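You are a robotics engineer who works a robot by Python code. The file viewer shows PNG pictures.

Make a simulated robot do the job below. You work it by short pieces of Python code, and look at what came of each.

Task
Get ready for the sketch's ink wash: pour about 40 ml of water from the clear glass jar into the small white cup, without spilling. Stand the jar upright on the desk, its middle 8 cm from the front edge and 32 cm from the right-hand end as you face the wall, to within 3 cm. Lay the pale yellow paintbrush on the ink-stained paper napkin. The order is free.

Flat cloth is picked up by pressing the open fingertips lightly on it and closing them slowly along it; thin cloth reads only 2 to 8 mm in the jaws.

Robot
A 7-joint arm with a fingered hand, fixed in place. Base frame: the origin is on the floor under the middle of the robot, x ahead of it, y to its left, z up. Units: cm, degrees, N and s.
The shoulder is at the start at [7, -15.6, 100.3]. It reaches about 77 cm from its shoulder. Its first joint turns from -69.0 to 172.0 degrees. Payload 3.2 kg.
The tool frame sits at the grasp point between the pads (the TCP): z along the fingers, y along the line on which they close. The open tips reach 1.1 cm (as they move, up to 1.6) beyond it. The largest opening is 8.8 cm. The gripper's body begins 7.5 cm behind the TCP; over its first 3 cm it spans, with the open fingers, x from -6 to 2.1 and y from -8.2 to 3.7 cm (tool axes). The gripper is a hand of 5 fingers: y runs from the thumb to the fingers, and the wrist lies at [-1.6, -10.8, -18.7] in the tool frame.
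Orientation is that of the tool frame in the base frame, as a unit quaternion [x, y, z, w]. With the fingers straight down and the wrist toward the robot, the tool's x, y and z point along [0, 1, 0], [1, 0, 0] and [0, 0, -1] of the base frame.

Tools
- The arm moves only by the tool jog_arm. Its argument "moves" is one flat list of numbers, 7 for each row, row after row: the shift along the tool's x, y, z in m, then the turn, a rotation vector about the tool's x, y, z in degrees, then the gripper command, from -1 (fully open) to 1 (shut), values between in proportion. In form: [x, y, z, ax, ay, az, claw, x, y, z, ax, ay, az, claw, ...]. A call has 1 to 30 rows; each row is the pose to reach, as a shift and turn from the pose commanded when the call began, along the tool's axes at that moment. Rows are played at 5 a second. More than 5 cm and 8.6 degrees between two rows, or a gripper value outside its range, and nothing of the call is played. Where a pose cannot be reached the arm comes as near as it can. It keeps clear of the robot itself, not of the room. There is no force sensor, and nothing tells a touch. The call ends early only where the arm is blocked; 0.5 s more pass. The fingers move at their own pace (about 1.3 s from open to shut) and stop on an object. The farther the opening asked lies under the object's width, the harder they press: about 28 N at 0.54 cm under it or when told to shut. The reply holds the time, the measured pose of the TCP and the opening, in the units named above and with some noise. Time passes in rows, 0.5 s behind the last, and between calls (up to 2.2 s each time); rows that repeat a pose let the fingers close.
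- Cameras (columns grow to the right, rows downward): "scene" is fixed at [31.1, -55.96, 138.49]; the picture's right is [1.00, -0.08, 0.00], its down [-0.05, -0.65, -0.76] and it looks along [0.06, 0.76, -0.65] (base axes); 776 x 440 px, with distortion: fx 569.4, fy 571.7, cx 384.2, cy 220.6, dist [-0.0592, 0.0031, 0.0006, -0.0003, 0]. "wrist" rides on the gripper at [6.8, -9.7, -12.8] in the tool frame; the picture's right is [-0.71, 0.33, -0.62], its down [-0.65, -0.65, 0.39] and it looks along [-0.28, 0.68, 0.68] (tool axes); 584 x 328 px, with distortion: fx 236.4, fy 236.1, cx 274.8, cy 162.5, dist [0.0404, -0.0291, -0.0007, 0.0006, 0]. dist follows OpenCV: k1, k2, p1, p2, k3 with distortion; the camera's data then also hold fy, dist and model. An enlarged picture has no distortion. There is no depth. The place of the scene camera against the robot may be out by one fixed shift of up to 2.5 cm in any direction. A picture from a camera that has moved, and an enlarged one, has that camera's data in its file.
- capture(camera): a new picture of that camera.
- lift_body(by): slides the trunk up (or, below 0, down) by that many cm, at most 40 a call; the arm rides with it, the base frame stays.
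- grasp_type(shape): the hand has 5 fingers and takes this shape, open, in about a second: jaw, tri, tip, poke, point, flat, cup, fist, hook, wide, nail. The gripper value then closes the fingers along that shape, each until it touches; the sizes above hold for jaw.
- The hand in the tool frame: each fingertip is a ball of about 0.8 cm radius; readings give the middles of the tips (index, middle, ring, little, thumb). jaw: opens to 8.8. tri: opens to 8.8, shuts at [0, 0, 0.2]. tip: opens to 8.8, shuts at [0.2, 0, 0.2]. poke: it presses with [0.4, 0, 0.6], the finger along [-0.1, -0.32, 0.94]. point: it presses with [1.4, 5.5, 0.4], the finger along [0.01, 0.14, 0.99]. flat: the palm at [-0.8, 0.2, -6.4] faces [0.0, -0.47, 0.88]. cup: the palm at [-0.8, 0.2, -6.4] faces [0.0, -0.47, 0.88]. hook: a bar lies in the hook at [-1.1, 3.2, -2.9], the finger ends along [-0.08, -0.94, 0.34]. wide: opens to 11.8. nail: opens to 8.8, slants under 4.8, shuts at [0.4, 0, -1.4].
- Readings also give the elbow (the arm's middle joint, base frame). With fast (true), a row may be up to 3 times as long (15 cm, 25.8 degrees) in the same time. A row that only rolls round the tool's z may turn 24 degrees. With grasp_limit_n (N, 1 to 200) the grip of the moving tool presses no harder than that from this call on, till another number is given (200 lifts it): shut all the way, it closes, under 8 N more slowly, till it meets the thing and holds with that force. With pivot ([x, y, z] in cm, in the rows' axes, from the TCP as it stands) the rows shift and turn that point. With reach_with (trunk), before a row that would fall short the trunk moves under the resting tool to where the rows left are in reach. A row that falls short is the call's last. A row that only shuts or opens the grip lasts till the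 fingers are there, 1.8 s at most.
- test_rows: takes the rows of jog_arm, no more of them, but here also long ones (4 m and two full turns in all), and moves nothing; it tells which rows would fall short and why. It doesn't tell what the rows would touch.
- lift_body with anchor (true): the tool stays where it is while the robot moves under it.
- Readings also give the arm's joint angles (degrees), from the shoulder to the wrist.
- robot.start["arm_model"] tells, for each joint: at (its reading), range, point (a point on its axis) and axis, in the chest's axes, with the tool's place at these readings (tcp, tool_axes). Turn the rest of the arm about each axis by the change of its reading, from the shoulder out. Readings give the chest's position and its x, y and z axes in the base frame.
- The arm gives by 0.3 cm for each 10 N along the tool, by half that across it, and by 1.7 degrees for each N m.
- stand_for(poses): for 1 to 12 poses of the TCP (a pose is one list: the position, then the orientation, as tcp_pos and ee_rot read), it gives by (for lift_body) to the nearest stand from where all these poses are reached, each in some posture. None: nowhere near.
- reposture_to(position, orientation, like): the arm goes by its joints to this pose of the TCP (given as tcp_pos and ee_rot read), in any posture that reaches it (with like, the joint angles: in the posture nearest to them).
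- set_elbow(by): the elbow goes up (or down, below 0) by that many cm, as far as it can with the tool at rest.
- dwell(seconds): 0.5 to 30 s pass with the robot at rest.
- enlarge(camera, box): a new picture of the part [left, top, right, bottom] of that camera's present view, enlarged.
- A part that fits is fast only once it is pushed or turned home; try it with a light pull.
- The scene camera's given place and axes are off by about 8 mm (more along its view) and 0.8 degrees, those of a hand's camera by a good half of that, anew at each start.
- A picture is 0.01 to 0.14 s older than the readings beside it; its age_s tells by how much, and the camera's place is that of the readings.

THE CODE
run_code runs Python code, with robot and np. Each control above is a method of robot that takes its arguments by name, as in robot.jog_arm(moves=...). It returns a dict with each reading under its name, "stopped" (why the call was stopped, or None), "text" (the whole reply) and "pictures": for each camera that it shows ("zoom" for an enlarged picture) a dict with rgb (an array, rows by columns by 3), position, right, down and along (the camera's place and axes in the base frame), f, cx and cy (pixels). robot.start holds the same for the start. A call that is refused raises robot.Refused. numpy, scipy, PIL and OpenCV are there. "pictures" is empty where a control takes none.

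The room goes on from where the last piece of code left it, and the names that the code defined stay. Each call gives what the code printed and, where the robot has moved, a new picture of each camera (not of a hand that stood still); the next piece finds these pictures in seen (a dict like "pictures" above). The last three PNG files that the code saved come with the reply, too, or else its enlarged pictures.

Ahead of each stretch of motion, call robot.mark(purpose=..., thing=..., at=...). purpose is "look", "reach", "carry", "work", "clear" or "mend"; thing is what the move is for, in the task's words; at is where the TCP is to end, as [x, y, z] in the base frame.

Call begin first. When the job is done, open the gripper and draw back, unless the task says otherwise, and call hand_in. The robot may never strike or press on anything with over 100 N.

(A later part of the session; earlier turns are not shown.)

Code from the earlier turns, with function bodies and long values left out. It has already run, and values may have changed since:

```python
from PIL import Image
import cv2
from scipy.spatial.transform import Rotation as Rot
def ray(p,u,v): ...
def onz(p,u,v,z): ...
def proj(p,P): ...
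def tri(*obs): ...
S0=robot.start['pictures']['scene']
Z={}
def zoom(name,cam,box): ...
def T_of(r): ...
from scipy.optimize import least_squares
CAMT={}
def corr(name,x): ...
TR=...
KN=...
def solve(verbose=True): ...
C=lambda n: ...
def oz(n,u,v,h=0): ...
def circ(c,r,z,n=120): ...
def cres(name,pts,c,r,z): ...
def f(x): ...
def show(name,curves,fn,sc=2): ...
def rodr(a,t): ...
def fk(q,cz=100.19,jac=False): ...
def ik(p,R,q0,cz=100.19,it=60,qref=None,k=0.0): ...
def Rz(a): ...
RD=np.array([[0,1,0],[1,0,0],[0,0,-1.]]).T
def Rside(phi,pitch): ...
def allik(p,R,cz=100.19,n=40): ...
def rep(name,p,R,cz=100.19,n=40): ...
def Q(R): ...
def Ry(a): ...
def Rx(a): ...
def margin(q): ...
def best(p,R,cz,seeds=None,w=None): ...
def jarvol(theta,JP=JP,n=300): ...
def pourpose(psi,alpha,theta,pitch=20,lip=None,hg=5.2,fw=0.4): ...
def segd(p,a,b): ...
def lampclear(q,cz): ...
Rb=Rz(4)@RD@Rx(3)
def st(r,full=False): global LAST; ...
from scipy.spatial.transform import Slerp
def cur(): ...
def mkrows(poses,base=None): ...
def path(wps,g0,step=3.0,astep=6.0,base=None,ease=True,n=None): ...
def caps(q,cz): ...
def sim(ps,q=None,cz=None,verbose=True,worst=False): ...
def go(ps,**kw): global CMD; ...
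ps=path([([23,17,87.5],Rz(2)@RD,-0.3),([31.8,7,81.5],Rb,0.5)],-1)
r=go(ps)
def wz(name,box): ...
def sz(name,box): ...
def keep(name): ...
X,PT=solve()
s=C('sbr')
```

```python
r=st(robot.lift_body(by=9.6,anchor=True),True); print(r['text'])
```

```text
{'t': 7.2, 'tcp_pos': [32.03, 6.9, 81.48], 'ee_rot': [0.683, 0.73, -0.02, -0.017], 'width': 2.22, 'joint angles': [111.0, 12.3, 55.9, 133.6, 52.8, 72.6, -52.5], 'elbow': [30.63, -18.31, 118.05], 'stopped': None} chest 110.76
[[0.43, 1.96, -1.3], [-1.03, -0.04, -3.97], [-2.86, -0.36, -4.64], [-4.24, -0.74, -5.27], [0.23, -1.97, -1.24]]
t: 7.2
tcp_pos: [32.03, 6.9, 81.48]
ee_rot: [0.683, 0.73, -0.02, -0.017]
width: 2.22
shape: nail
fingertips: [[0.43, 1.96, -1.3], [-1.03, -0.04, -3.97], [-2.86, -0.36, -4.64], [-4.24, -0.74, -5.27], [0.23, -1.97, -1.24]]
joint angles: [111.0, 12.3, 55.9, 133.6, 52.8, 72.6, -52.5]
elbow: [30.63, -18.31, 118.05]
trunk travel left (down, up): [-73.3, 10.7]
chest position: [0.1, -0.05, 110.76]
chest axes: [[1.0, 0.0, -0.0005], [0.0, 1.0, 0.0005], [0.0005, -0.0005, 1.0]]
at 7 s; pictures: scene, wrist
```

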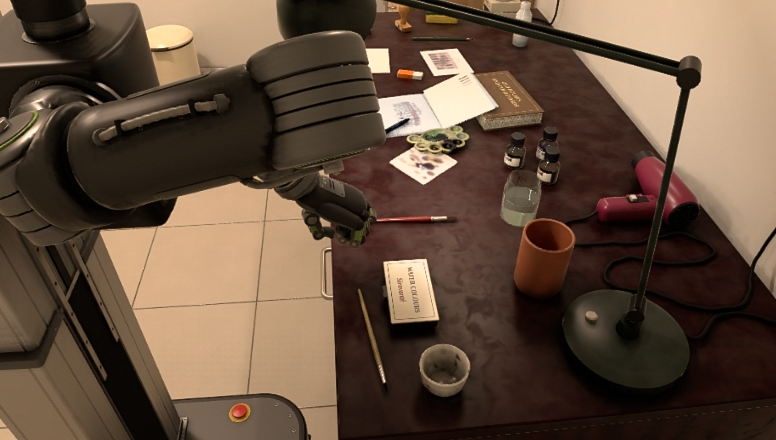

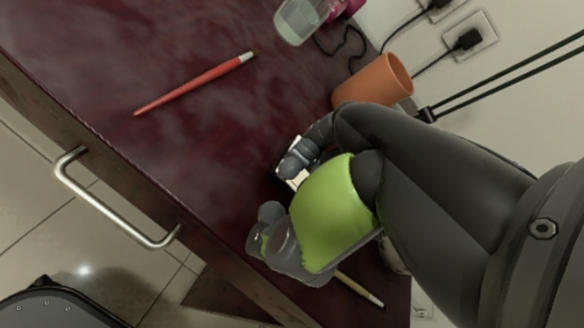

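```python
keep('W2'); Z['S2']=seen['scene']; CAMT['S2']=('s',)
sz('sbr2',[330,280,480,400]); wz('w2b',[260,210,440,328])
d=np.abs(cv2.GaussianBlur(Z['S2']['rgb'],(0,0),1).astype(int)-cv2.GaussianBlur(S0['rgb'],(0,0),1).astype(int)).max(2)
Image.fromarray(np.clip(d*4,0,255).astype(np.uint8)).save('d.png')
```

```text
sbr2 {'position': array([ 31.1 , -55.96, 138.49]), 'right': array([ 0.9965, -0.084 ,  0.    ]), 'down': array([-0.0545, -0.6465, -0.7609]), 'along': array([ 0.064 ,  0.7583, -0.6488]), 'f': 2087.7, 'cx': 310.9, 'cy': -217.3, 'age_s': 0.059, 'rgb': (443, 776, 3)}
w2b {'position': array([22.44, 13.11, 94.64]), 'right': array([ 0.4103, -0.68  ,  0.6076]), 'down': array([-0.6274, -0.694 , -0.3531]), 'along': array([ 0.6618, -0.2363, -0.7115]), 'f': 662.1, 'cx': 84.1, 'cy': -131.9, 'age_s': 0.026, 'rgb': (327, 584, 3)}
at 7 s; pictures: sbr2.png, w2b.png, d.png
```

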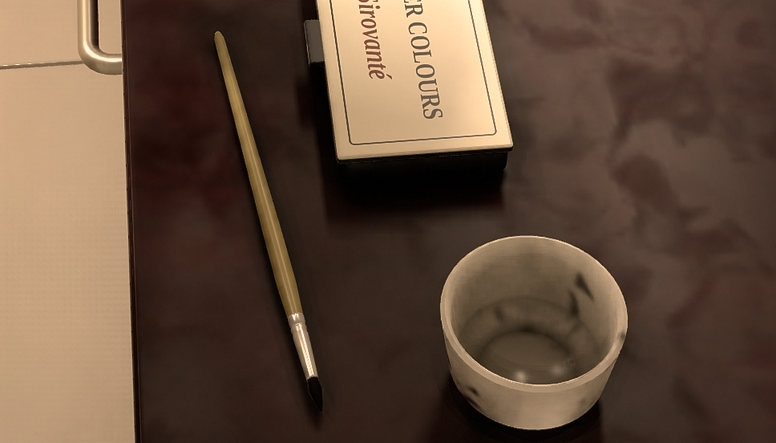

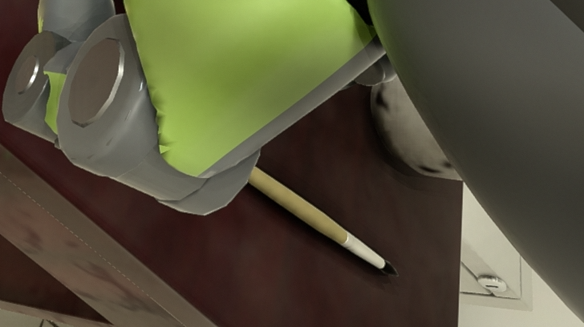

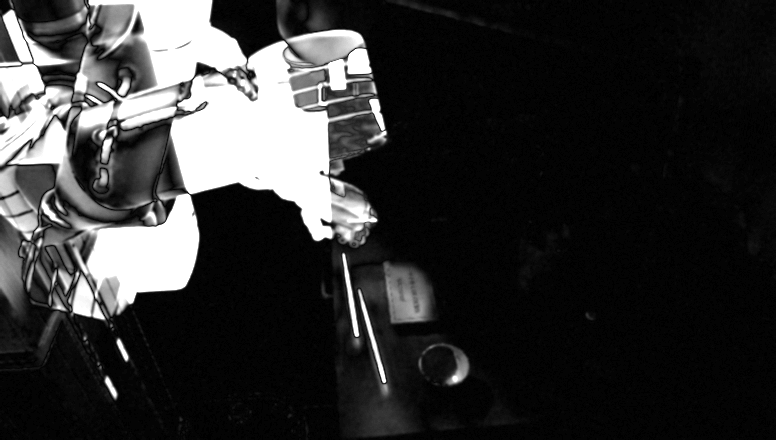

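```python
TR['y2tip']=(0.35,0.2,[('sbr2',320,411),('w2b',399,276)])
TR['y2fer']=(0.4,0.2,[('sbr2',313,377),('w2b',383,265)])
TR['y2fer0']=(0.42,0.2,[('sbr2',295,317),('w2b',346,239)])
X,PT=solve(); H=X[12]
A=oz('sbr2',218,32,0.25); B=PT['y2tip']; print(A,B,np.linalg.norm(B-A)); dv=(A-B)[:2]; dv/=np.linalg.norm(dv); yaw=np.degrees(np.arctan2(-dv[0],dv[1])); print('yaw',yaw)
print([oz('sbr2',*p,0.42) for p in [(252,170),(270,230),(295,317)]], oz('w2b',255,177,0.42))
print('box',oz('sbr2',338,160,2),oz('sbr2',305,22,1.2),oz('sbr2',308,62,1.2))
for sfrac in (9,10,10.7):
    g=A[:2]-dv*sfrac
    for ly in (0,-8,-15):
        q,e=best([g[0],g[1],75.2],Rz(yaw)@RD@Ry(ly),110.76); print(sfrac,g.round(2),ly,round(e,2),q.round(0))
```

```text
scene [ 0.93 -0.38  0.25  0.26 -0.07 -0.38] wrist [-0.38  0.24  0.23  0.18 -0.15  0.1 ] desk 75.65 0.2 cost 10.775994864511645 108 maxres 2.0709596772989527
napA [47.07 27.62 75.74] [0.24 0.23 0.22]
napB [41.42 35.47 75.68] [0.23 0.24 0.22]
napC [54.66 34.3  75.78] [0.28 0.27 0.23]
redtail [32.65 18.16 75.89] [0.15 0.17 0.22]
ytail [31.58 10.26 75.89] [0.15 0.15 0.22]
pen [37.84 41.88 76.58] [0.23 0.26 0.24]
pentip [47.3  50.02 76.63] [0.3  0.32 0.27]
corner [ 29.96 -21.62  75.58] [0.22 0.29 0.26]
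lampel [ 65.65  -9.15 115.13] [0.42 0.3  0.2 ]
ytip [32.91 -8.01 76.  ] [0.18 0.22 0.21]
yfer [32.77 -6.74 76.12] [0.18 0.21 0.21]
redfer [46.89 17.02 76.27] [0.24 0.18 0.23]
redfer2 [49.55 16.9  76.18] [0.24 0.18 0.22]
y2tip [ 36.11 -15.72  76.04] [0.21 0.26 0.21]
y2fer [ 35.93 -14.43  76.12] [0.2  0.25 0.21]
y2fer0 [ 35.56 -11.86  76.09] [0.2  0.24 0.21]
[33.63  2.37 75.9 ] [ 36.10781199 -15.71889949  76.03664426] 18.258327108140655
yaw 7.799816519288834
[array([34.51, -5.04, 76.07]), array([34.98, -7.93, 76.07]), array([ 35.57, -11.84,  76.07])] [34.72 -6.09 76.07]
box [37.68 -6.15 77.65] [37.14  1.71 76.85] [37.06 -0.45 76.85]
9 [34.85 -6.55] 0 0.0 [ 77.  64.  60. 139.  12.  65. -87.]
9 [34.85 -6.55] -8 0.0 [ 75.  57.  62. 138.  13.  77. -89.]
9 [34.85 -6.55] -15 0.0 [ 77.  49.  60. 136.  16.  85. -89.]
10 [34.99 -7.54] 0 0.0 [ 78.  67.  59. 139.  12.  63. -89.]
10 [34.99 -7.54] -8 0.0 [ 77.  59.  60. 139.  13.  75. -90.]
10 [34.99 -7.54] -15 0.0 [ 79.  51.  58. 137.  15.  83. -89.]
10.7 [35.08 -8.23] 0 0.0 [ 81.  68.  56. 140.  12.  62. -88.]
10.7 [35.08 -8.23] -8 0.0 [ 79.  60.  57. 139.  13.  73. -89.]
10.7 [35.08 -8.23] -15 0.0 [ 81.  53.  56. 137.  15.  82. -89.]
at 7 s; pictures: none, as the robot has not moved
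```

```python
z=sz('shand2',[280,160,400,260])
R,t=T_of(LAST); tips=np.array(LAST['fingertips'])@R.T+t
p=C('shand2'); im=cv2.resize(z['rgb'],None,fx=2,fy=2,interpolation=cv2.INTER_CUBIC); im=(255*(im/255.)**0.7).astype(np.uint8)
for (u,v),P in zip(proj(p,tips),tips):
    cv2.circle(im,(int(2*u),int(2*v)),int(2*p['f']*0.8/((P-p['position'])@p['along'])),(255,0,0),1)
for yy in (3,4):
  for zz in (-1,-2,-3,-4,-5):
    u,v=proj(p,t+R@np.array([0.5,yy,zz]))[0]; cv2.circle(im,(int(2*u),int(2*v)),3,(0,255,255),-1)
Image.fromarray(im).save('o1.png')
z=wz('w2h',[220,110,380,290]); p=C('w2h'); im=cv2.resize(z['rgb'],None,fx=2,fy=2,interpolation=cv2.INTER_CUBIC)
for (u,v),P in zip(proj(p,tips),tips):
    cv2.circle(im,(int(2*u),int(2*v)),int(2*p['f']*0.8/((P-p['position'])@p['along'])),(255,0,0),1)
Image.fromarray(im).save('o2.png')
```

```text
shand2 {'position': array([ 31.1 , -55.96, 138.49]), 'right': array([ 0.9965, -0.084 ,  0.    ]), 'down': array([-0.0545, -0.6465, -0.7609]), 'along': array([ 0.064 ,  0.7583, -0.6488]), 'f': 2524.6, 'cx': 584.4, 'cy': 268.2, 'age_s': 0.059, 'rgb': (443, 776, 3)}
w2h {'position': array([22.44, 13.11, 94.64]), 'right': array([ 0.4103, -0.68  ,  0.6076]), 'down': array([-0.6274, -0.694 , -0.3531]), 'along': array([ 0.6618, -0.2363, -0.7115]), 'f': 432.2, 'cx': 246.5, 'cy': 95.8, 'age_s': 0.026, 'rgb': (327, 584, 3)}
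at 7 s; pictures: o1.png, w2h.png, o2.png
```

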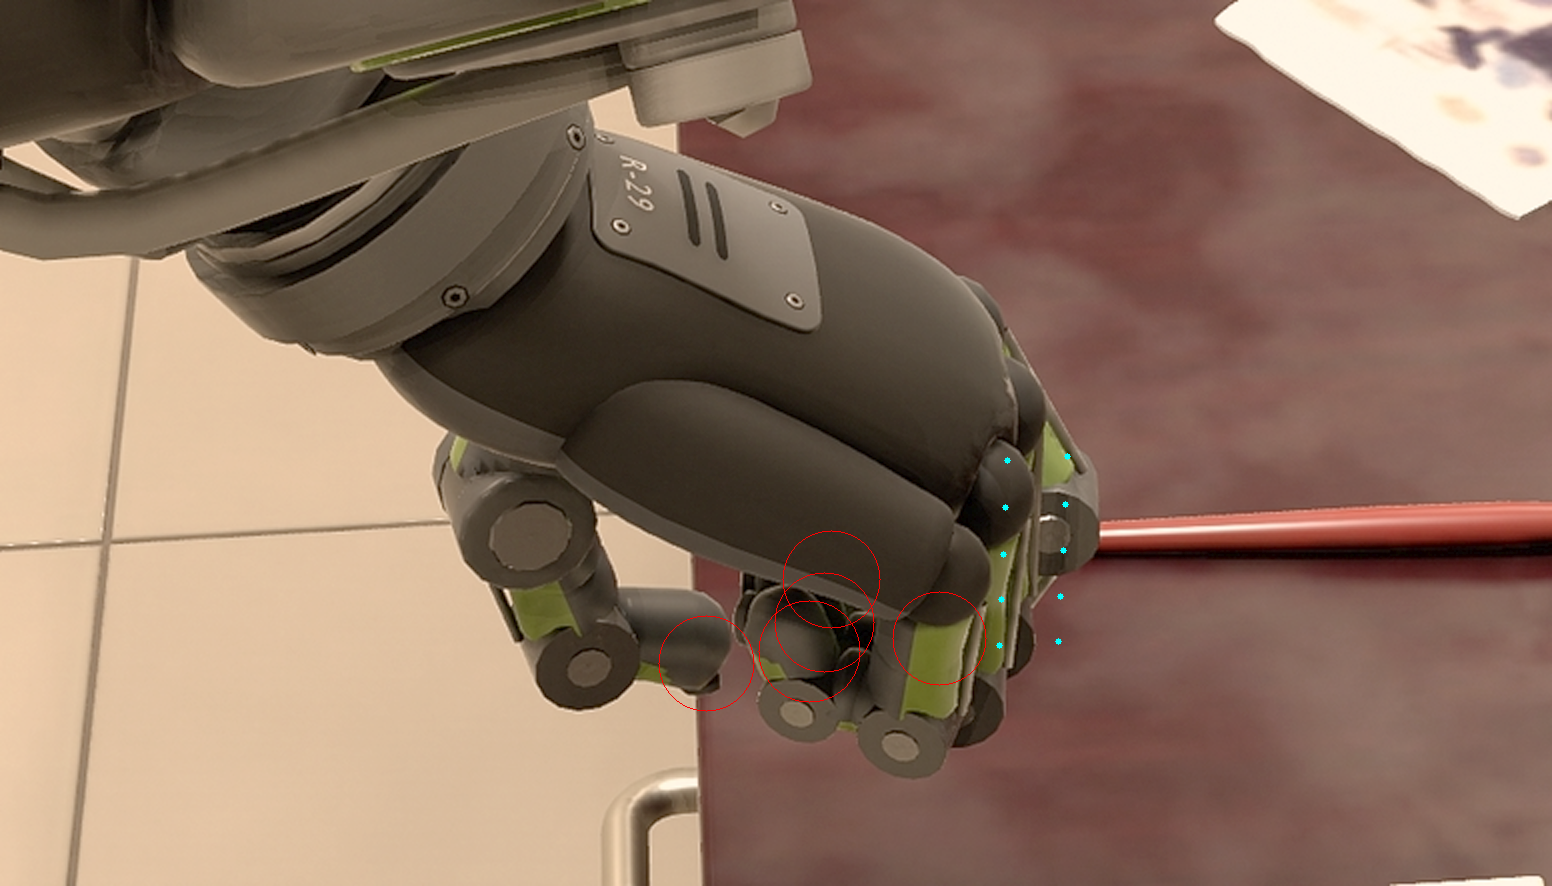

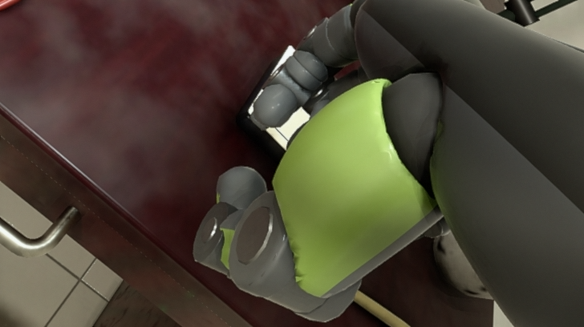

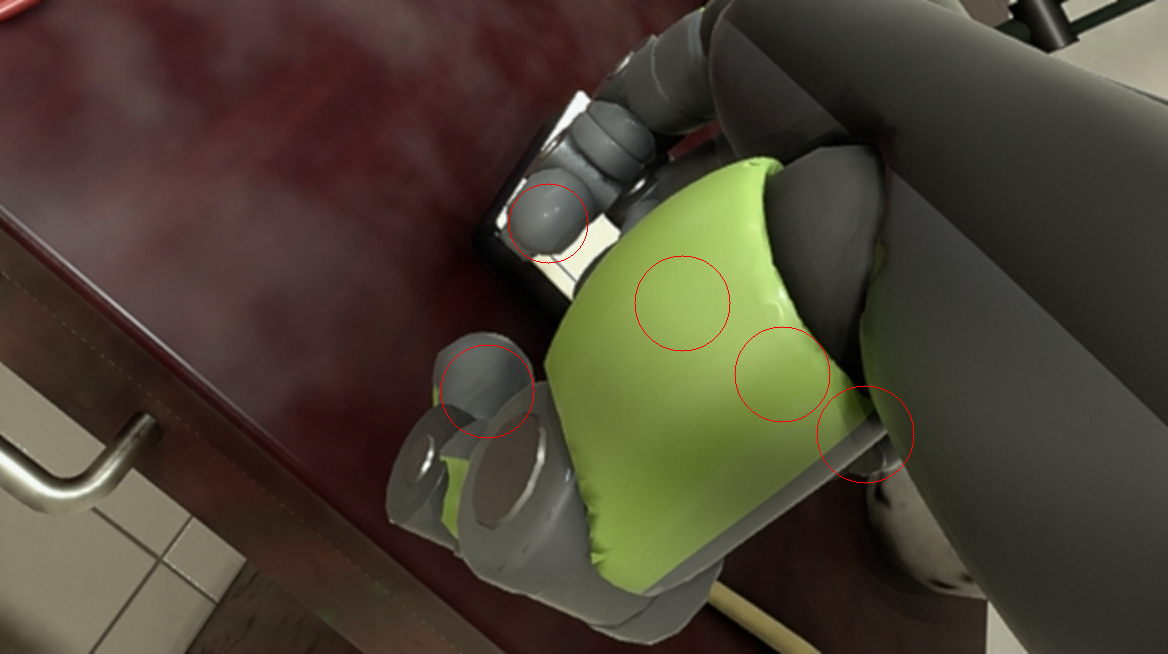

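```python
KN+= [('shand2',342,319,tips[4],0.25),('w2h',273,106,tips[0],0.15),('w2h',243,190,tips[4],0.15)]
X,PT=solve(False); H=X[12]; print(X[:13].round(2))
A=oz('sbr2',218,32,0.25); B=PT['y2tip']; dv=(A-B)[:2]; dv/=np.linalg.norm(dv); yaw=np.degrees(np.arctan2(-dv[0],dv[1]))
Rg=Rz(yaw)@RD; g=A[:2]-dv*11.3; G=np.r_[g,H]-Rg@np.array([0.35,0,0]); print(A,B,g,G)
robot.mark(purpose='reach',thing='pale yellow paintbrush',at=[round(G[0],1),round(G[1],1),75.2])
ps=path([(G+[-0.6,3.5,3.9],Rg,0.55),(G+[0,0,2.8],Rg,0.55),(G+[0,0,1.3],Rg,0.55)],0.5,step=2.6)
sim(ps); t=robot.test_rows(moves=mkrows(ps))['text']; print(t)
if t.startswith('every'): r=go(ps); print(r['fingertips'])
```

```text
[ 1.190e+00 -8.700e-01  3.900e-01  2.700e-01  7.000e-02 -3.500e-01
 -5.200e-01  2.200e-01  3.000e-01  1.700e-01 -1.300e-01  5.000e-02
  7.548e+01]
[33.69  2.19 75.73] [ 36.19750629 -15.99230616  75.859163  ] [35.23376212 -9.00405193] [35.28157777 -9.35077035 75.48034895]
1 [32.4  5.5 81.4] [112.  15.  54. 136.  51.  71. -53.] e0.0 E [ 30. -20. 119.] lamp 5.7 
2 [32.8  3.7 81.2] [114.  19.  50. 138.  47.  69. -54.] e0.0 E [ 30. -22. 119.] lamp 7.0 
3 [33.2  1.5 80.9] [116.  24.  46. 141.  43.  67. -55.] e0.0 E [ 29. -24. 119.] lamp 8.7 
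4 [33.7 -0.8 80.5] [118.  29.  40. 143.  37.  64. -56.] e0.0 E [ 28. -26. 119.] lamp 10.6 
5 [34.2 -3.2 80. ] [120.  34.  34. 144.  31.  61. -57.] e0.3 E [ 27. -28. 120.] lamp 12.6 
6 [34.6 -5.6 79.4] [123.  39.  27. 144.  25.  58. -59.] e1.0 E [ 25. -30. 120.] lamp 14.7 
7 [35.1 -8.1 78.9] [126.  44.  20. 144.  20.  54. -61.] e1.0 E [ 24. -32. 120.] lamp 16.9 
8 [35.3 -9.4 78.2] [127.  46.  17. 144.  17.  52. -62.] e0.2 E [ 23. -33. 119.] lamp 18.2 
9 [35.3 -9.4 76.8] [122.  45.  18. 142.  14.  53. -60.] e0.0 E [ 24. -33. 118.] lamp 19.1 
would fall short: row 5, 6, 7, 8 (row 5: joint 4 at its end (1 is at the shoulder); short by 0.9 cm and 0.0 degrees; another posture of the arm reaches the last pose; with reach_with the robot looks for a place from which the rows are in reach)
fingertips at the last pose, as now bent (base frame): [[37.1, -8.6, 78.0], [35.3, -10.3, 80.7], [35.2, -12.1, 81.4], [35.1, -13.5, 82.0], [33.2, -9.3, 78.0]]
at 7 s; pictures: scene, wrist
```

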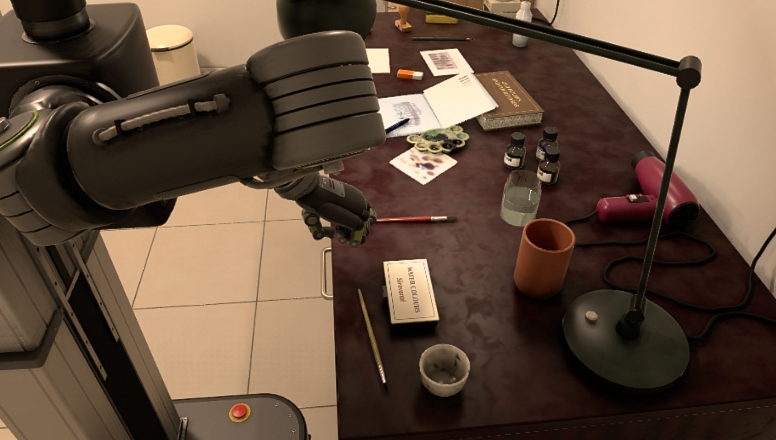

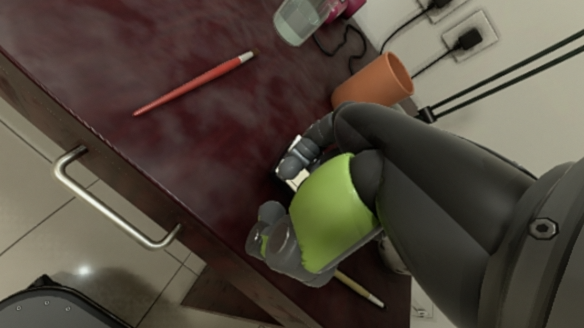

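```python
ps=path([(G+[-0.6,4.5,3.7],Rg@Rx(9),0.55),(G+[0,0.2,2.9],Rg@Rx(8),0.55),(G+[0,0,1.3],Rg@Rx(2),0.55)],0.5,step=2.6,astep=4)
sim(ps); t=robot.test_rows(moves=mkrows(ps))['text']; print(t)
if t.startswith('every'): r=go(ps); print(r['fingertips'])
```

```text
1 [32.4  5.6 81.2] [112.  16.  54. 135.  52.  70. -54.] e0.0 E [ 30. -20. 118.] lamp 5.6 
2 [32.9  3.8 80.9] [113.  20.  51. 136.  50.  67. -57.] e0.0 E [ 30. -22. 119.] lamp 6.6 
3 [33.4  1.8 80.5] [115.  25.  47. 138.  48.  64. -60.] e0.0 E [ 29. -24. 119.] lamp 7.9 
4 [33.9 -0.5 80. ] [117.  30.  42. 139.  46.  60. -63.] e0.0 E [ 28. -26. 119.] lamp 9.3 
5 [34.3 -2.9 79.5] [120.  35.  37. 140.  44.  56. -68.] e0.0 E [ 27. -28. 119.] lamp 11.0 
6 [34.8 -5.4 79.1] [123.  40.  32. 140.  42.  51. -73.] e0.0 E [ 25. -31. 120.] lamp 13.0 
7 [35.2 -8.3 78.7] [126.  46.  25. 141.  38.  48. -76.] e0.0 E [ 23. -33. 119.] lamp 15.5 
8 [35.3 -9.2 78.2] [126.  49.  22. 141.  33.  48. -76.] e0.0 E [ 22. -34. 119.] lamp 16.8 
9 [35.3 -9.3 77.5] [123.  50.  22. 142.  25.  51. -72.] e0.0 E [ 22. -34. 118.] lamp 17.8 
10 [35.3 -9.4 76.8] [120.  51.  22. 141.  19.  53. -69.] e0.0 E [ 23. -34. 117.] lamp 18.7 
every row is in reach
fingertips at the last pose, as now bent (base frame): [[37.1, -8.6, 78.0], [35.4, -10.2, 80.7], [35.4, -12.1, 81.4], [35.3, -13.5, 82.0], [33.3, -9.3, 78.1]]
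{'t': 9.7, 'tcp_pos': [35.15, -9.33, 76.65], 'ee_rot': [0.654, 0.756, -0.012, -0.013], 'width': 2.16, 'joint angles': [120.5, 50.0, 20.8, 141.6, 18.4, 52.0, -68.1], 'elbow': [22.85, -34.08, 116.96], 'stopped': None} chest 110.69
[[0.43, 1.96, -1.3], [-1.03, -0.04, -3.97], [-2.86, -0.36, -4.64], [-4.24, -0.74, -5.27], [0.21, -1.91, -1.27]]
at 10 s; pictures: scene, wrist
```

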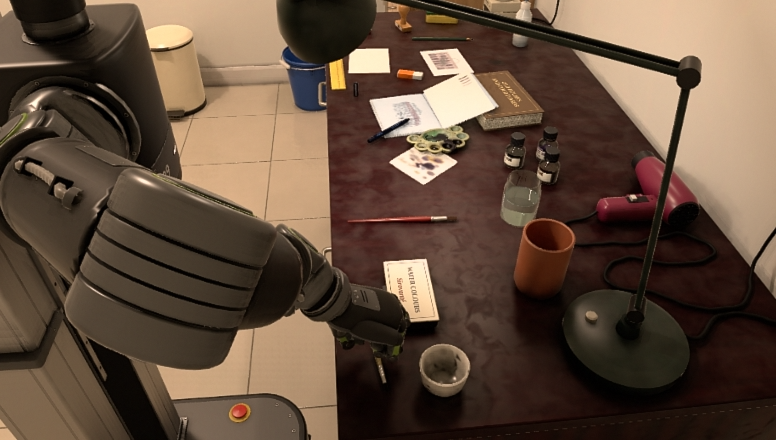

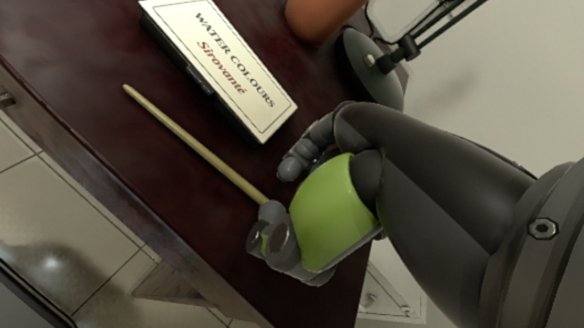

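```python
keep('W3'); wz('w3a',[100,60,330,220]); wz('w3b',[120,0,330,150]); sz('s3',[320,290,440,400])
```

```text
w3a {'position': array([25.18, -4.13, 89.82]), 'right': array([ 0.4508, -0.6523,  0.6094]), 'down': array([-0.5673, -0.7365, -0.3686]), 'along': array([ 0.6892, -0.1795, -0.702 ]), 'f': 486.4, 'cx': 413.0, 'cy': 209.3, 'age_s': 0.02, 'rgb': (327, 584, 3)}
w3b {'position': array([25.18, -4.13, 89.82]), 'right': array([ 0.4508, -0.6523,  0.6094]), 'down': array([-0.5673, -0.7365, -0.3686]), 'along': array([ 0.6892, -0.1795, -0.702 ]), 'f': 522.3, 'cx': 400.3, 'cy': 354.6, 'age_s': 0.02, 'rgb': (327, 584, 3)}
s3 {'position': array([ 31.1 , -55.96, 138.49]), 'right': array([ 0.9965, -0.084 ,  0.    ]), 'down': array([-0.0545, -0.6465, -0.7609]), 'along': array([ 0.064 ,  0.7583, -0.6488]), 'f': 2279.3, 'cx': 404.8, 'cy': -277.2, 'age_s': 0.053, 'rgb': (443, 776, 3)}
at 10 s; pictures: w3a.png, w3b.png, s3.png
```

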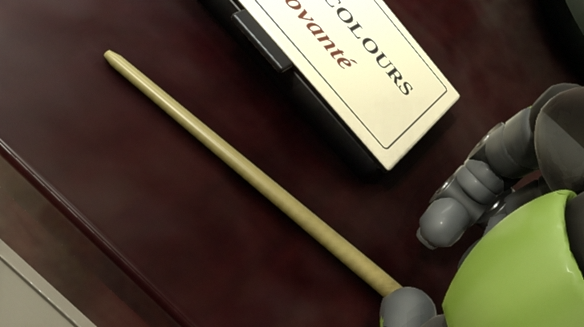

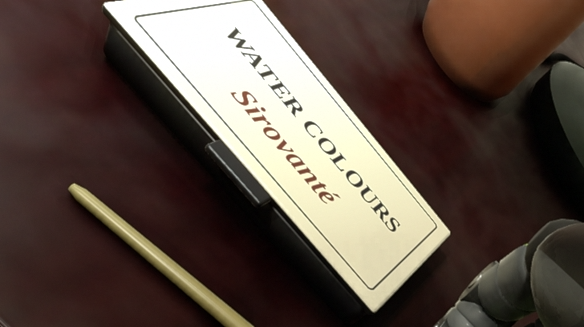

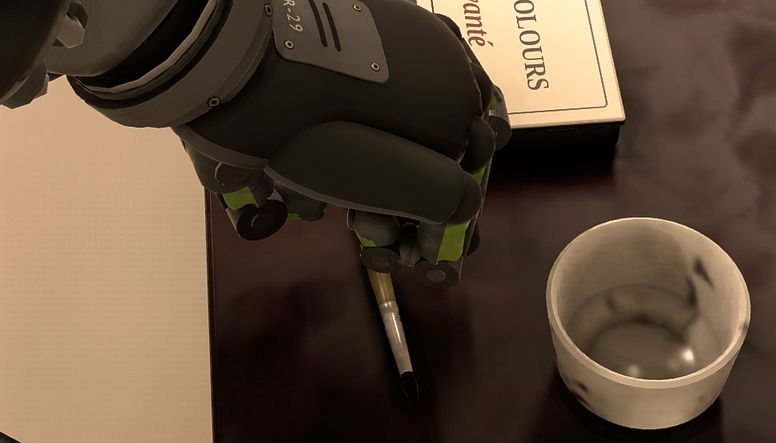

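```python
TR['y2tail']=(0.25,0.12,[('sbr2',218,32),('w3a',106,53)])
TR['bx1']=(None,0,[('sbr',492,73),('w3b',105,4)])
TR['bx2']=(None,0,[('sbr',529,347),('w3b',374,310)])
TR['bx3']=(None,0,[('sbr',739,331),('w3b',450,232)])
X,PT=solve(); H=X[12]
print([oz('w3a',*p,0.38) for p in [(200,128),(300,212),(385,284)]])
R,t=T_of(LAST); tips=np.array(LAST['fingertips'])@R.T+t; print(tips[[0,4]],tips[[0,4]].mean(0))
print('vis tips',proj(C('w3a'),tips[[0,4]]))
```

```text
scene [ 1.27 -1.12  0.46  0.31  0.05 -0.3 ] wrist [-0.52  0.18  0.25  0.18 -0.09 -0.05] desk 75.41 0.14 cost 14.789242291862816 131 maxres 2.6813637158522585
napA [47.27 27.62 75.49] [0.2  0.21 0.18]
napB [41.57 35.51 75.45] [0.2  0.21 0.18]
napC [54.91 34.35 75.53] [0.24 0.24 0.18]
redtail [32.72 18.13 75.64] [0.12 0.13 0.17]
ytail [31.66 10.13 75.63] [0.12 0.11 0.16]
pen [37.94 41.94 76.38] [0.22 0.22 0.22]
pentip [47.45 50.16 76.41] [0.27 0.28 0.25]
corner [ 30.1  -22.01  75.28] [0.18 0.2  0.2 ]
lampel [ 66.17  -9.41 115.11] [0.32 0.24 0.18]
ytip [33.03 -8.33 75.75] [0.14 0.15 0.15]
yfer [32.89 -7.04 75.88] [0.14 0.15 0.15]
redfer [47.13 17.   76.01] [0.18 0.14 0.18]
redfer2 [49.81 16.87 75.93] [0.19 0.15 0.17]
y2tip [ 36.27 -16.1   75.79] [0.16 0.17 0.16]
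y2fer [ 36.1  -14.8   75.87] [0.16 0.17 0.16]
y2fer0 [ 35.72 -12.2   75.84] [0.15 0.16 0.16]
y2tail [33.76  2.07 75.69] [0.12 0.13 0.18]
bx1 [37.79  5.78 77.35] [0.17 0.18 0.21]
bx2 [37.96 -6.12 77.17] [0.17 0.1  0.19]
bx3 [44.56 -6.15 77.15] [0.19 0.11 0.18]
[array([34.26, -1.16, 75.79]), array([34.83, -5.16, 75.79]), array([35.37, -9.05, 75.79])]
[[37.07249259 -8.62093456 77.88196933]
 [33.27578104 -9.39560109 77.98719849]] [35.17413682 -9.00826782 77.93458391]
vis tips [[435.03544462 226.81333496]
 [400.00977916 320.71322406]]
at 10 s; pictures: none, as the robot has not moved
```

```python
G=np.array([35.36,-9.35,74.9])
t,R=cur()
ps=[(t+(G-t)*s,Slerp([0,1],Rot.from_matrix([R,Rg]))(min(1,s*1.3)).as_matrix(),0.55) for s in (0.45,0.8,1.0)]
r=go(ps); print(r['fingertips'])
wz('w4',[200,110,380,290])
```

```text
{'t': 11.5, 'tcp_pos': [35.42, -9.18, 75.0], 'ee_rot': [0.658, 0.753, -0.001, 0.0], 'width': 2.16, 'joint angles': [113.6, 48.5, 22.7, 139.2, 12.1, 55.1, -63.8], 'elbow': [23.83, -33.55, 115.28], 'stopped': None} chest 110.69
[[0.43, 1.96, -1.3], [-1.03, -0.04, -3.97], [-2.86, -0.36, -4.64], [-4.24, -0.74, -5.27], [0.21, -1.91, -1.27]]
w4 {'position': array([24.98, -3.86, 87.78]), 'right': array([ 0.4254, -0.6547,  0.6249]), 'down': array([-0.5612, -0.7325, -0.3853]), 'along': array([ 0.7099, -0.1868, -0.679 ]), 'f': 432.2, 'cx': 264.6, 'cy': 95.8, 'age_s': 0.037, 'rgb': (327, 584, 3)}
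at 11 s; pictures: scene, wrist, w4.png
```

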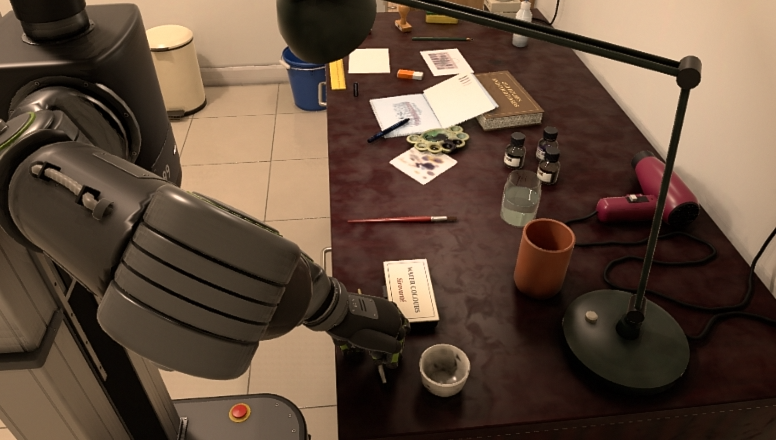

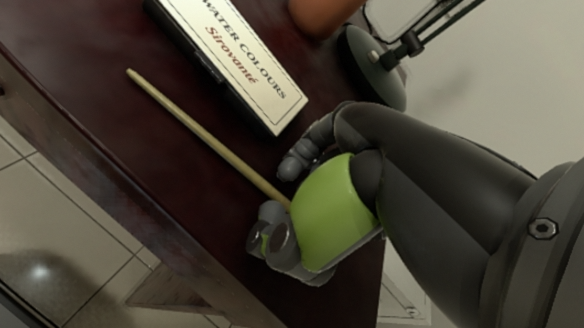

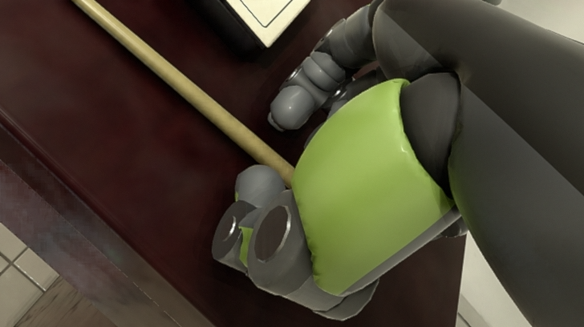

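```python
t,R=cur()
r=go([(t+[0,0,-0.3],R,0.55)]); print(r['fingertips']); print(fk(np.array(r['joint angles']),r['chest position'][2])[0])
```

```text
{'t': 12.1, 'tcp_pos': [35.47, -9.26, 74.6], 'ee_rot': [0.658, 0.753, -0.001, 0.0], 'width': 2.16, 'joint angles': [112.7, 48.3, 22.8, 138.6, 11.4, 55.0, -63.4], 'elbow': [23.97, -33.53, 115.46], 'stopped': None} chest 110.69
[[0.43, 1.96, -1.3], [-1.03, -0.04, -3.97], [-2.86, -0.36, -4.64], [-4.24, -0.74, -5.27], [0.21, -1.91, -1.27]]
[35.3528993  -9.17974506 74.61956452]
at 12 s; pictures: scene, wrist
```

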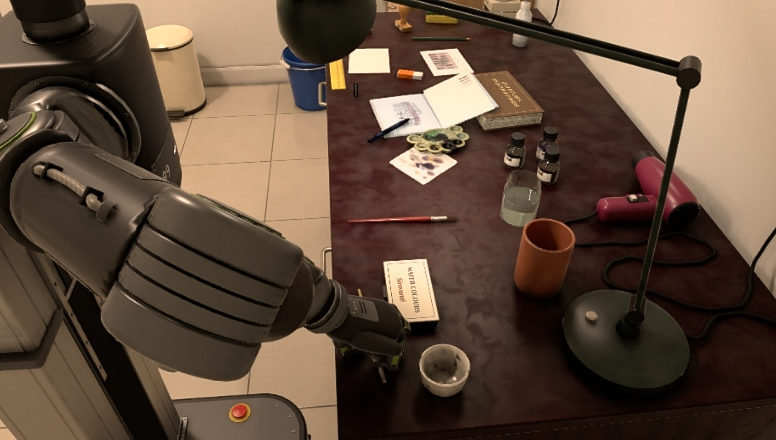

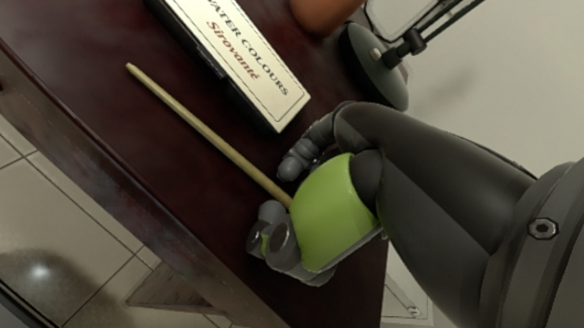

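```python
t,R=cur()
r=go([(t+[0,0,-0.35],R,0.55)]); print(r['fingertips']); print(fk(np.array(r['joint angles']),r['chest position'][2])[0])
wz('w5',[200,110,380,290])
```

```text
{'t': 12.6, 'tcp_pos': [35.45, -9.18, 74.49], 'ee_rot': [0.658, 0.753, -0.001, 0.0], 'width': 2.17, 'joint angles': [112.3, 48.1, 22.9, 138.2, 11.1, 54.9, -63.1], 'elbow': [23.98, -33.3, 115.03], 'stopped': None} chest 110.7
[[0.43, 1.96, -1.3], [-1.03, -0.04, -3.97], [-2.86, -0.36, -4.64], [-4.24, -0.74, -5.27], [0.19, -1.9, -1.3]]
[35.44742479 -9.18397768 74.47215052]
w5 {'position': array([24.96, -3.84, 87.29]), 'right': array([ 0.4239, -0.6548,  0.6256]), 'down': array([-0.5595, -0.7326, -0.3876]), 'along': array([ 0.7121, -0.1858, -0.677 ]), 'f': 432.2, 'cx': 264.6, 'cy': 95.8, 'age_s': 0.021, 'rgb': (327, 584, 3)}
at 13 s; pictures: scene, wrist, w5.png
```

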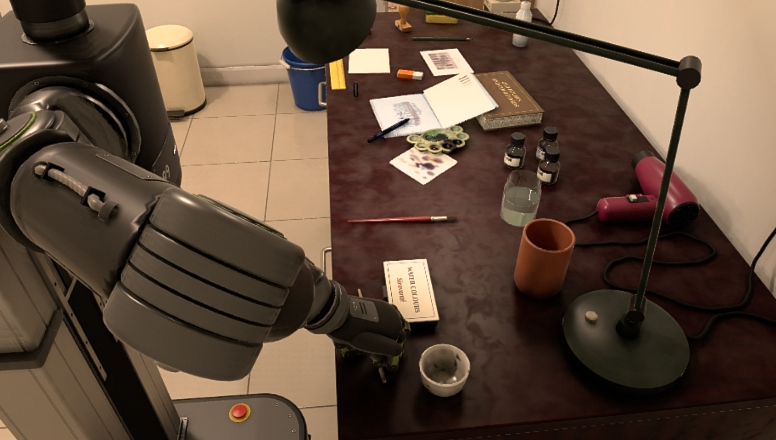

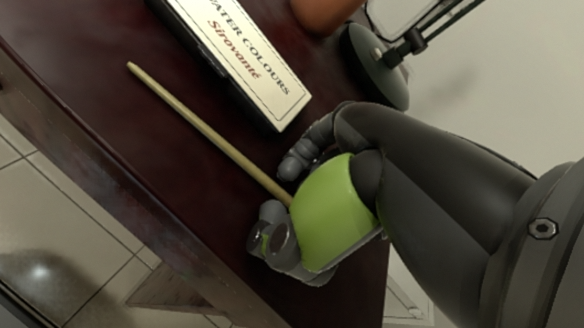

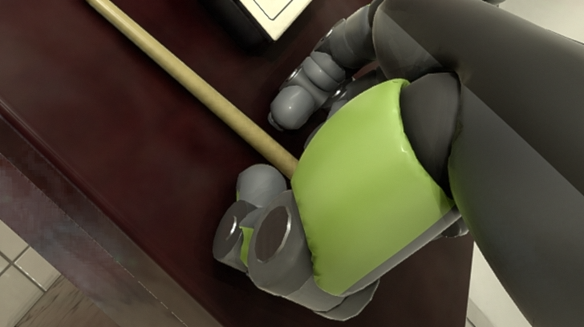

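```python
t,R=cur()
r=go([(t,R,1.0)],grasp_limit_n=5); print(r['fingertips'])
wz('w6',[200,110,380,290])
```

```text
{'t': 13.4, 'tcp_pos': [35.44, -9.16, 74.46], 'ee_rot': [0.658, 0.753, -0.001, 0.0], 'width': 1.15, 'joint angles': [112.2, 48.1, 22.9, 138.2, 11.1, 54.9, -63.1], 'elbow': [24.13, -33.18, 114.83], 'stopped': None} chest 110.69
[[0.5, 1.11, -1.4], [-1.03, -0.04, -3.97], [-2.86, -0.36, -4.64], [-4.24, -0.74, -5.27], [0.22, -1.42, -1.39]]
w6 {'position': array([24.95, -3.82, 87.28]), 'right': array([ 0.4245, -0.6549,  0.6252]), 'down': array([-0.5592, -0.7327, -0.3878]), 'along': array([ 0.7121, -0.185 , -0.6772]), 'f': 432.2, 'cx': 264.6, 'cy': 95.8, 'age_s': 0.025, 'rgb': (327, 584, 3)}
at 13 s; pictures: scene, wrist, w6.png
```

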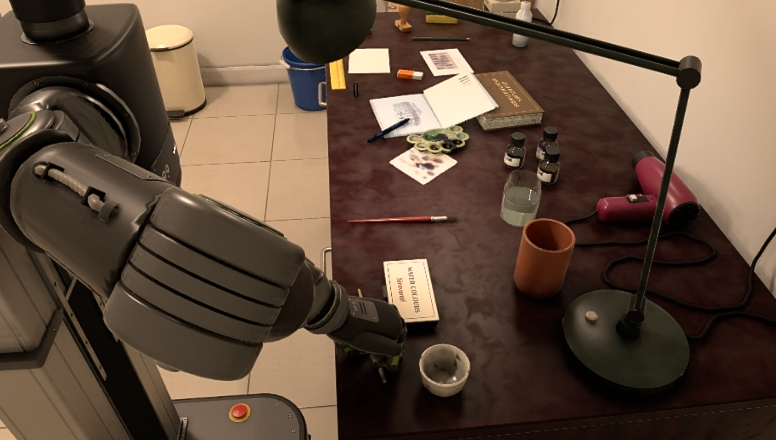

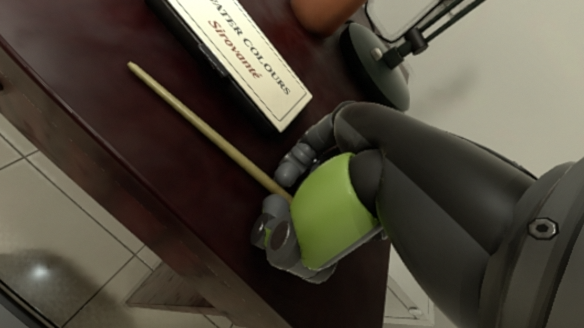

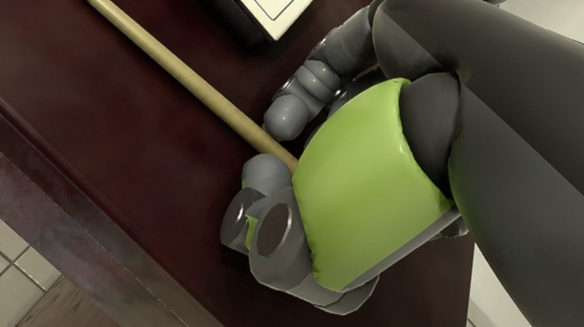

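```python
r=st(robot.dwell(seconds=0.6),True)
wz('w7',[230,130,330,250])
```

```text
{'t': 14.3, 'tcp_pos': [35.54, -9.19, 74.3], 'ee_rot': [0.658, 0.753, -0.001, 0.0], 'width': 0.23, 'joint angles': [112.1, 48.0, 23.0, 138.1, 11.0, 54.9, -63.0], 'elbow': [24.13, -33.18, 114.83], 'stopped': None} chest 110.69
[[0.58, 0.73, -1.48], [-1.01, -0.07, -4.33], [-2.81, -0.41, -5.01], [-4.24, -0.72, -5.54], [0.25, -1.31, -1.54]]
w7 {'position': array([24.83, -3.9 , 87.27]), 'right': array([ 0.4251, -0.6557,  0.6241]), 'down': array([-0.5616, -0.7317, -0.3862]), 'along': array([ 0.7098, -0.1863, -0.6793]), 'f': 645.8, 'cx': 277.9, 'cy': 88.7, 'age_s': 0.045, 'rgb': (327, 584, 3)}
at 14 s; pictures: scene, wrist, w7.png
```

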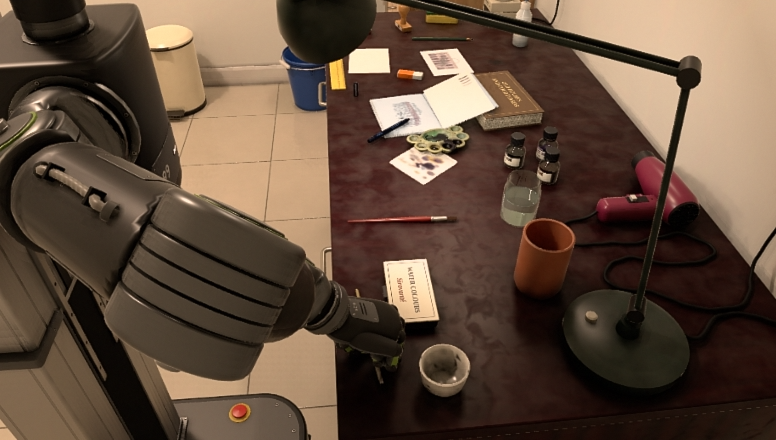

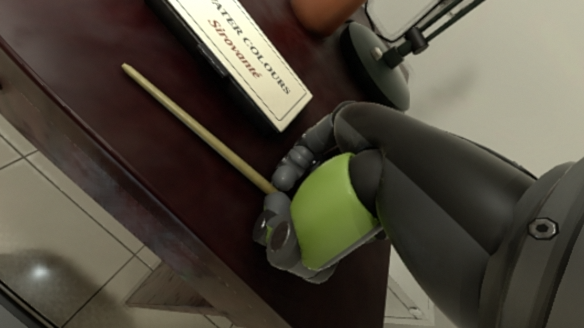

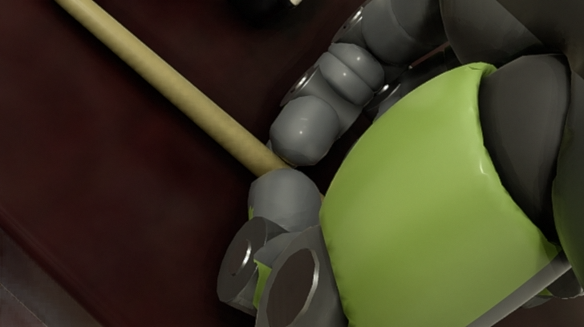

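```python
robot.mark(purpose='carry',thing='pale yellow paintbrush',at=[49.5,31.5,75.0])
t,R=cur(); TG,RG=t.copy(),R.copy()
ps=[(t+[0,0,dz],R@Rx(a),1.0) for dz,a in [(0.8,0),(1.6,0.5),(2.4,2.5),(3.2,5),(4.0,8)]]
tt=robot.test_rows(moves=mkrows(ps))['text']; print(tt)
if tt.startswith('every'): r=go(ps); print(r['fingertips'])
wz('w8',[100,40,330,250]); sz('s8',[320,290,440,400])
```

```text
every row is in reach
fingertips at the last pose, as now bent (base frame): [[36.2, -8.6, 79.7], [36.1, -10.2, 82.6], [36.1, -12.0, 83.3], [36.1, -13.4, 83.9], [34.3, -9.1, 80.0]]
{'t': 15.8, 'tcp_pos': [35.43, -9.27, 78.37], 'ee_rot': [0.657, 0.75, -0.053, -0.046], 'width': 0.14, 'joint angles': [128.0, 46.8, 21.7, 140.8, 36.2, 47.0, -75.7], 'elbow': [22.47, -33.01, 119.49], 'stopped': None} chest 110.67
[[0.62, 0.63, -1.46], [-0.97, -0.11, -4.9], [-2.83, -0.33, -5.39], [-4.22, -0.59, -5.83], [0.26, -1.24, -1.46]]
w8 {'position': array([26.86, -3.66, 92.44]), 'right': array([ 0.5043, -0.6476,  0.5712]), 'down': array([-0.6112, -0.735 , -0.2937]), 'along': array([ 0.61  , -0.2011, -0.7665]), 'f': 371.3, 'cx': 384.3, 'cy': 190.4, 'age_s': 0.029, 'rgb': (327, 584, 3)}
s8 {'position': array([ 31.1 , -55.96, 138.49]), 'right': array([ 0.9965, -0.084 ,  0.    ]), 'down': array([-0.0545, -0.6465, -0.7609]), 'along': array([ 0.064 ,  0.7583, -0.6488]), 'f': 2279.3, 'cx': 404.8, 'cy': -277.2, 'age_s': 0.061, 'rgb': (443, 776, 3)}
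at 16 s; pictures: scene, wrist, w8.png, s8.png
```

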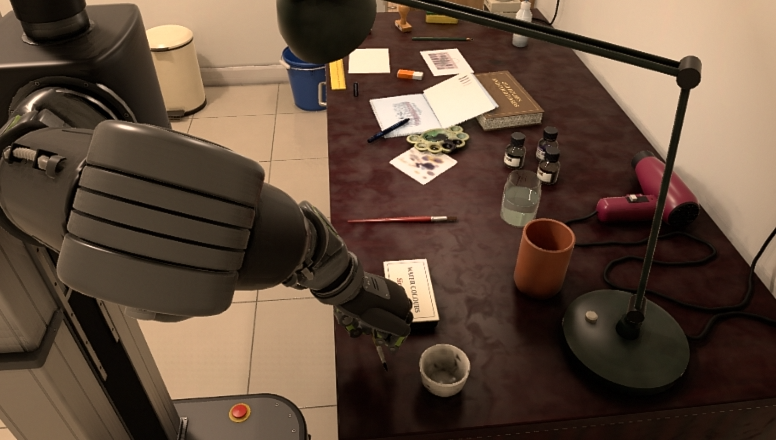

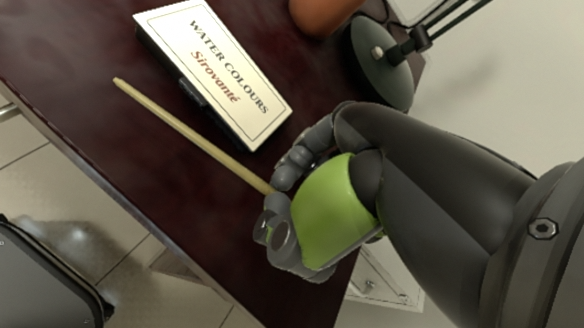

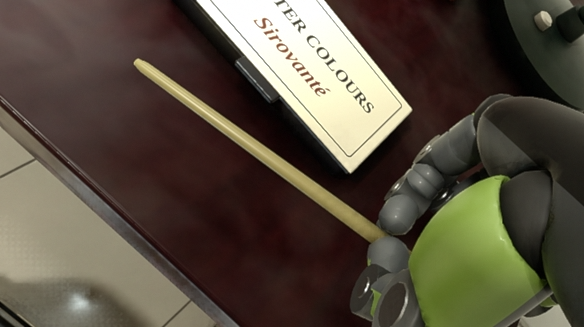

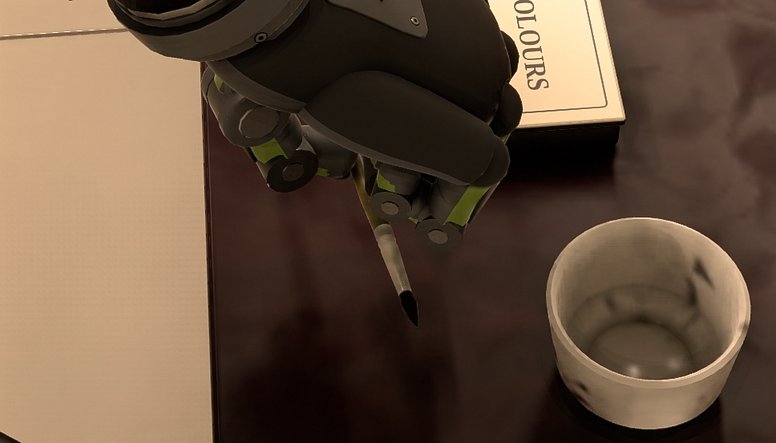

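```python
import inspect
HP=(75.07,0.08)
def solve(verbose=True):
    names=list(TR)
    def res(x):
        Cc={n:corr(n,x) for n in CAMT}
        r=list(x[0:3]/1.5)+list(x[3:6]/0.5)+list(x[6:9]/0.35)+list(x[9:12]/0.35)+[(x[12]-HP[0])/HP[1]]
        for i,n in enumerate(names):
            P=x[13+3*i:16+3*i]; h,s,obs=TR[n]
            if h is not None: r.append((P[2]-x[12]-h)/s)
            for o in obs:
                p=Cc[o[0]]; sg=(0.0012 if CAMT[o[0]][0]=='s' else 0.004)*(o[3] if len(o)>3 else 1)
                r+=list((proj(p,P)[0]-o[1:3])/p['f']/sg)
        for n,u,v,P,s in KN:
            p=Cc[n]; r+=list((proj(p,P)[0]-[u,v])/p['f']*((P-p['position'])@p['along'])/s)
        return np.array(r)
    x0=np.concatenate([X[:13]]+[tri(*[(corr(o[0],X),o[1],o[2]) for o in TR[n][2]])[0] for n in names])
    s=least_squares(res,x0,loss='soft_l1',f_scale=2); x=s.x
    print('scene',x[:6].round(2),'wrist',x[6:12].round(2),'desk',x[12].round(2),'cost',round(s.cost,1),len(s.fun))
    if verbose:
        for i,n in enumerate(names): print(n,x[13+3*i:16+3*i].round(2),end='; ')
    return x,{n:x[13+3*i:16+3*i] for i,n in enumerate(names)}
X,PT=solve(); H=X[12]
def on_sphere(p,u,v,c,rad,near):
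    o,r=ray(p,u,v); b=(c-o)@r; d=np.sqrt(max(0,rad**2-np.sum((c-o-b*r)**2))); return min([o+r*(b-d),o+r*(b+d)],key=lambda a:np.linalg.norm(a-near))
t,R=cur()
def brushfit(obs):
    def f(x):
        a=np.array([np.cos(x[0])*np.cos(x[1]),np.sin(x[0])*np.cos(x[1]),np.sin(x[1])]); c=x[2:5]; r=list((c-[0.44,-0.3,-0.9])/[0.3,0.15,0.2])
        for n,u,v,s in obs:
            p=C(n); P=t+R@(c+a*s); r+=list((proj(p,P)[0]-[u,v])/p['f']*((P-p['position'])@p['along'])/0.1)
        return r
    s=least_squares(f,[0,0,.44,-.3,-.9]); x=s.x
    a=np.array([np.cos(x[0])*np.cos(x[1]),np.sin(x[0])*np.cos(x[1]),np.sin(x[1])]); print('\n',np.degrees(x[:2]).round(1),x[2:].round(2),s.fun.round(1)); return x[2:5],a
bc,ba=brushfit([('w8',135,62,11.0),('s8',417,326,-7.35),('s8',404,292,-6.05),('s8',382,228,-3.45)])
print('tail',t+R@(bc+11*ba),'tip',t+R@(bc-7.35*ba))
```

```text
scene [ 1.58 -1.44  0.66  0.25  0.17 -0.23] wrist [-0.58  0.22  0.39  0.18 -0.08 -0.17] desk 75.14 cost 13.5 132
napA [47.41 27.66 75.25]; napB [41.68 35.55 75.22]; napC [55.06 34.42 75.27]; redtail [32.8  18.12 75.4 ]; ytail [31.75 10.09 75.4 ]; pen [38.01 42.   76.18]; pentip [47.55 50.24 76.19]; corner [ 30.2  -22.18  75.04]; lampel [ 66.55  -9.45 115.03]; ytip [33.15 -8.43 75.53]; yfer [33.02 -7.14 75.66]; redfer [47.28 17.03 75.76]; redfer2 [49.98 16.9  75.68]; y2tip [ 36.42 -16.23  75.56]; y2fer [ 36.25 -14.92  75.65]; y2fer0 [ 35.86 -12.32  75.62]; y2tail [33.87  2.09 75.41]; bx1 [37.93  5.86 77.09]; bx2 [38.1  -6.17 76.9 ]; bx3 [44.76 -6.19 76.89]; 
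 [-2.3  3.8] [ 0.5  -0.34 -0.92] [ 0.2 -0.3 -0.1 -0.  -0.1 -0.4 -0.4  0.2  0.   0.4  0.6]
tail [33.17990961  2.00219986 78.66319435] tip [ 36.47303621 -16.01536215  79.77911391]
at 16 s; pictures: none, as the robot has not moved
```

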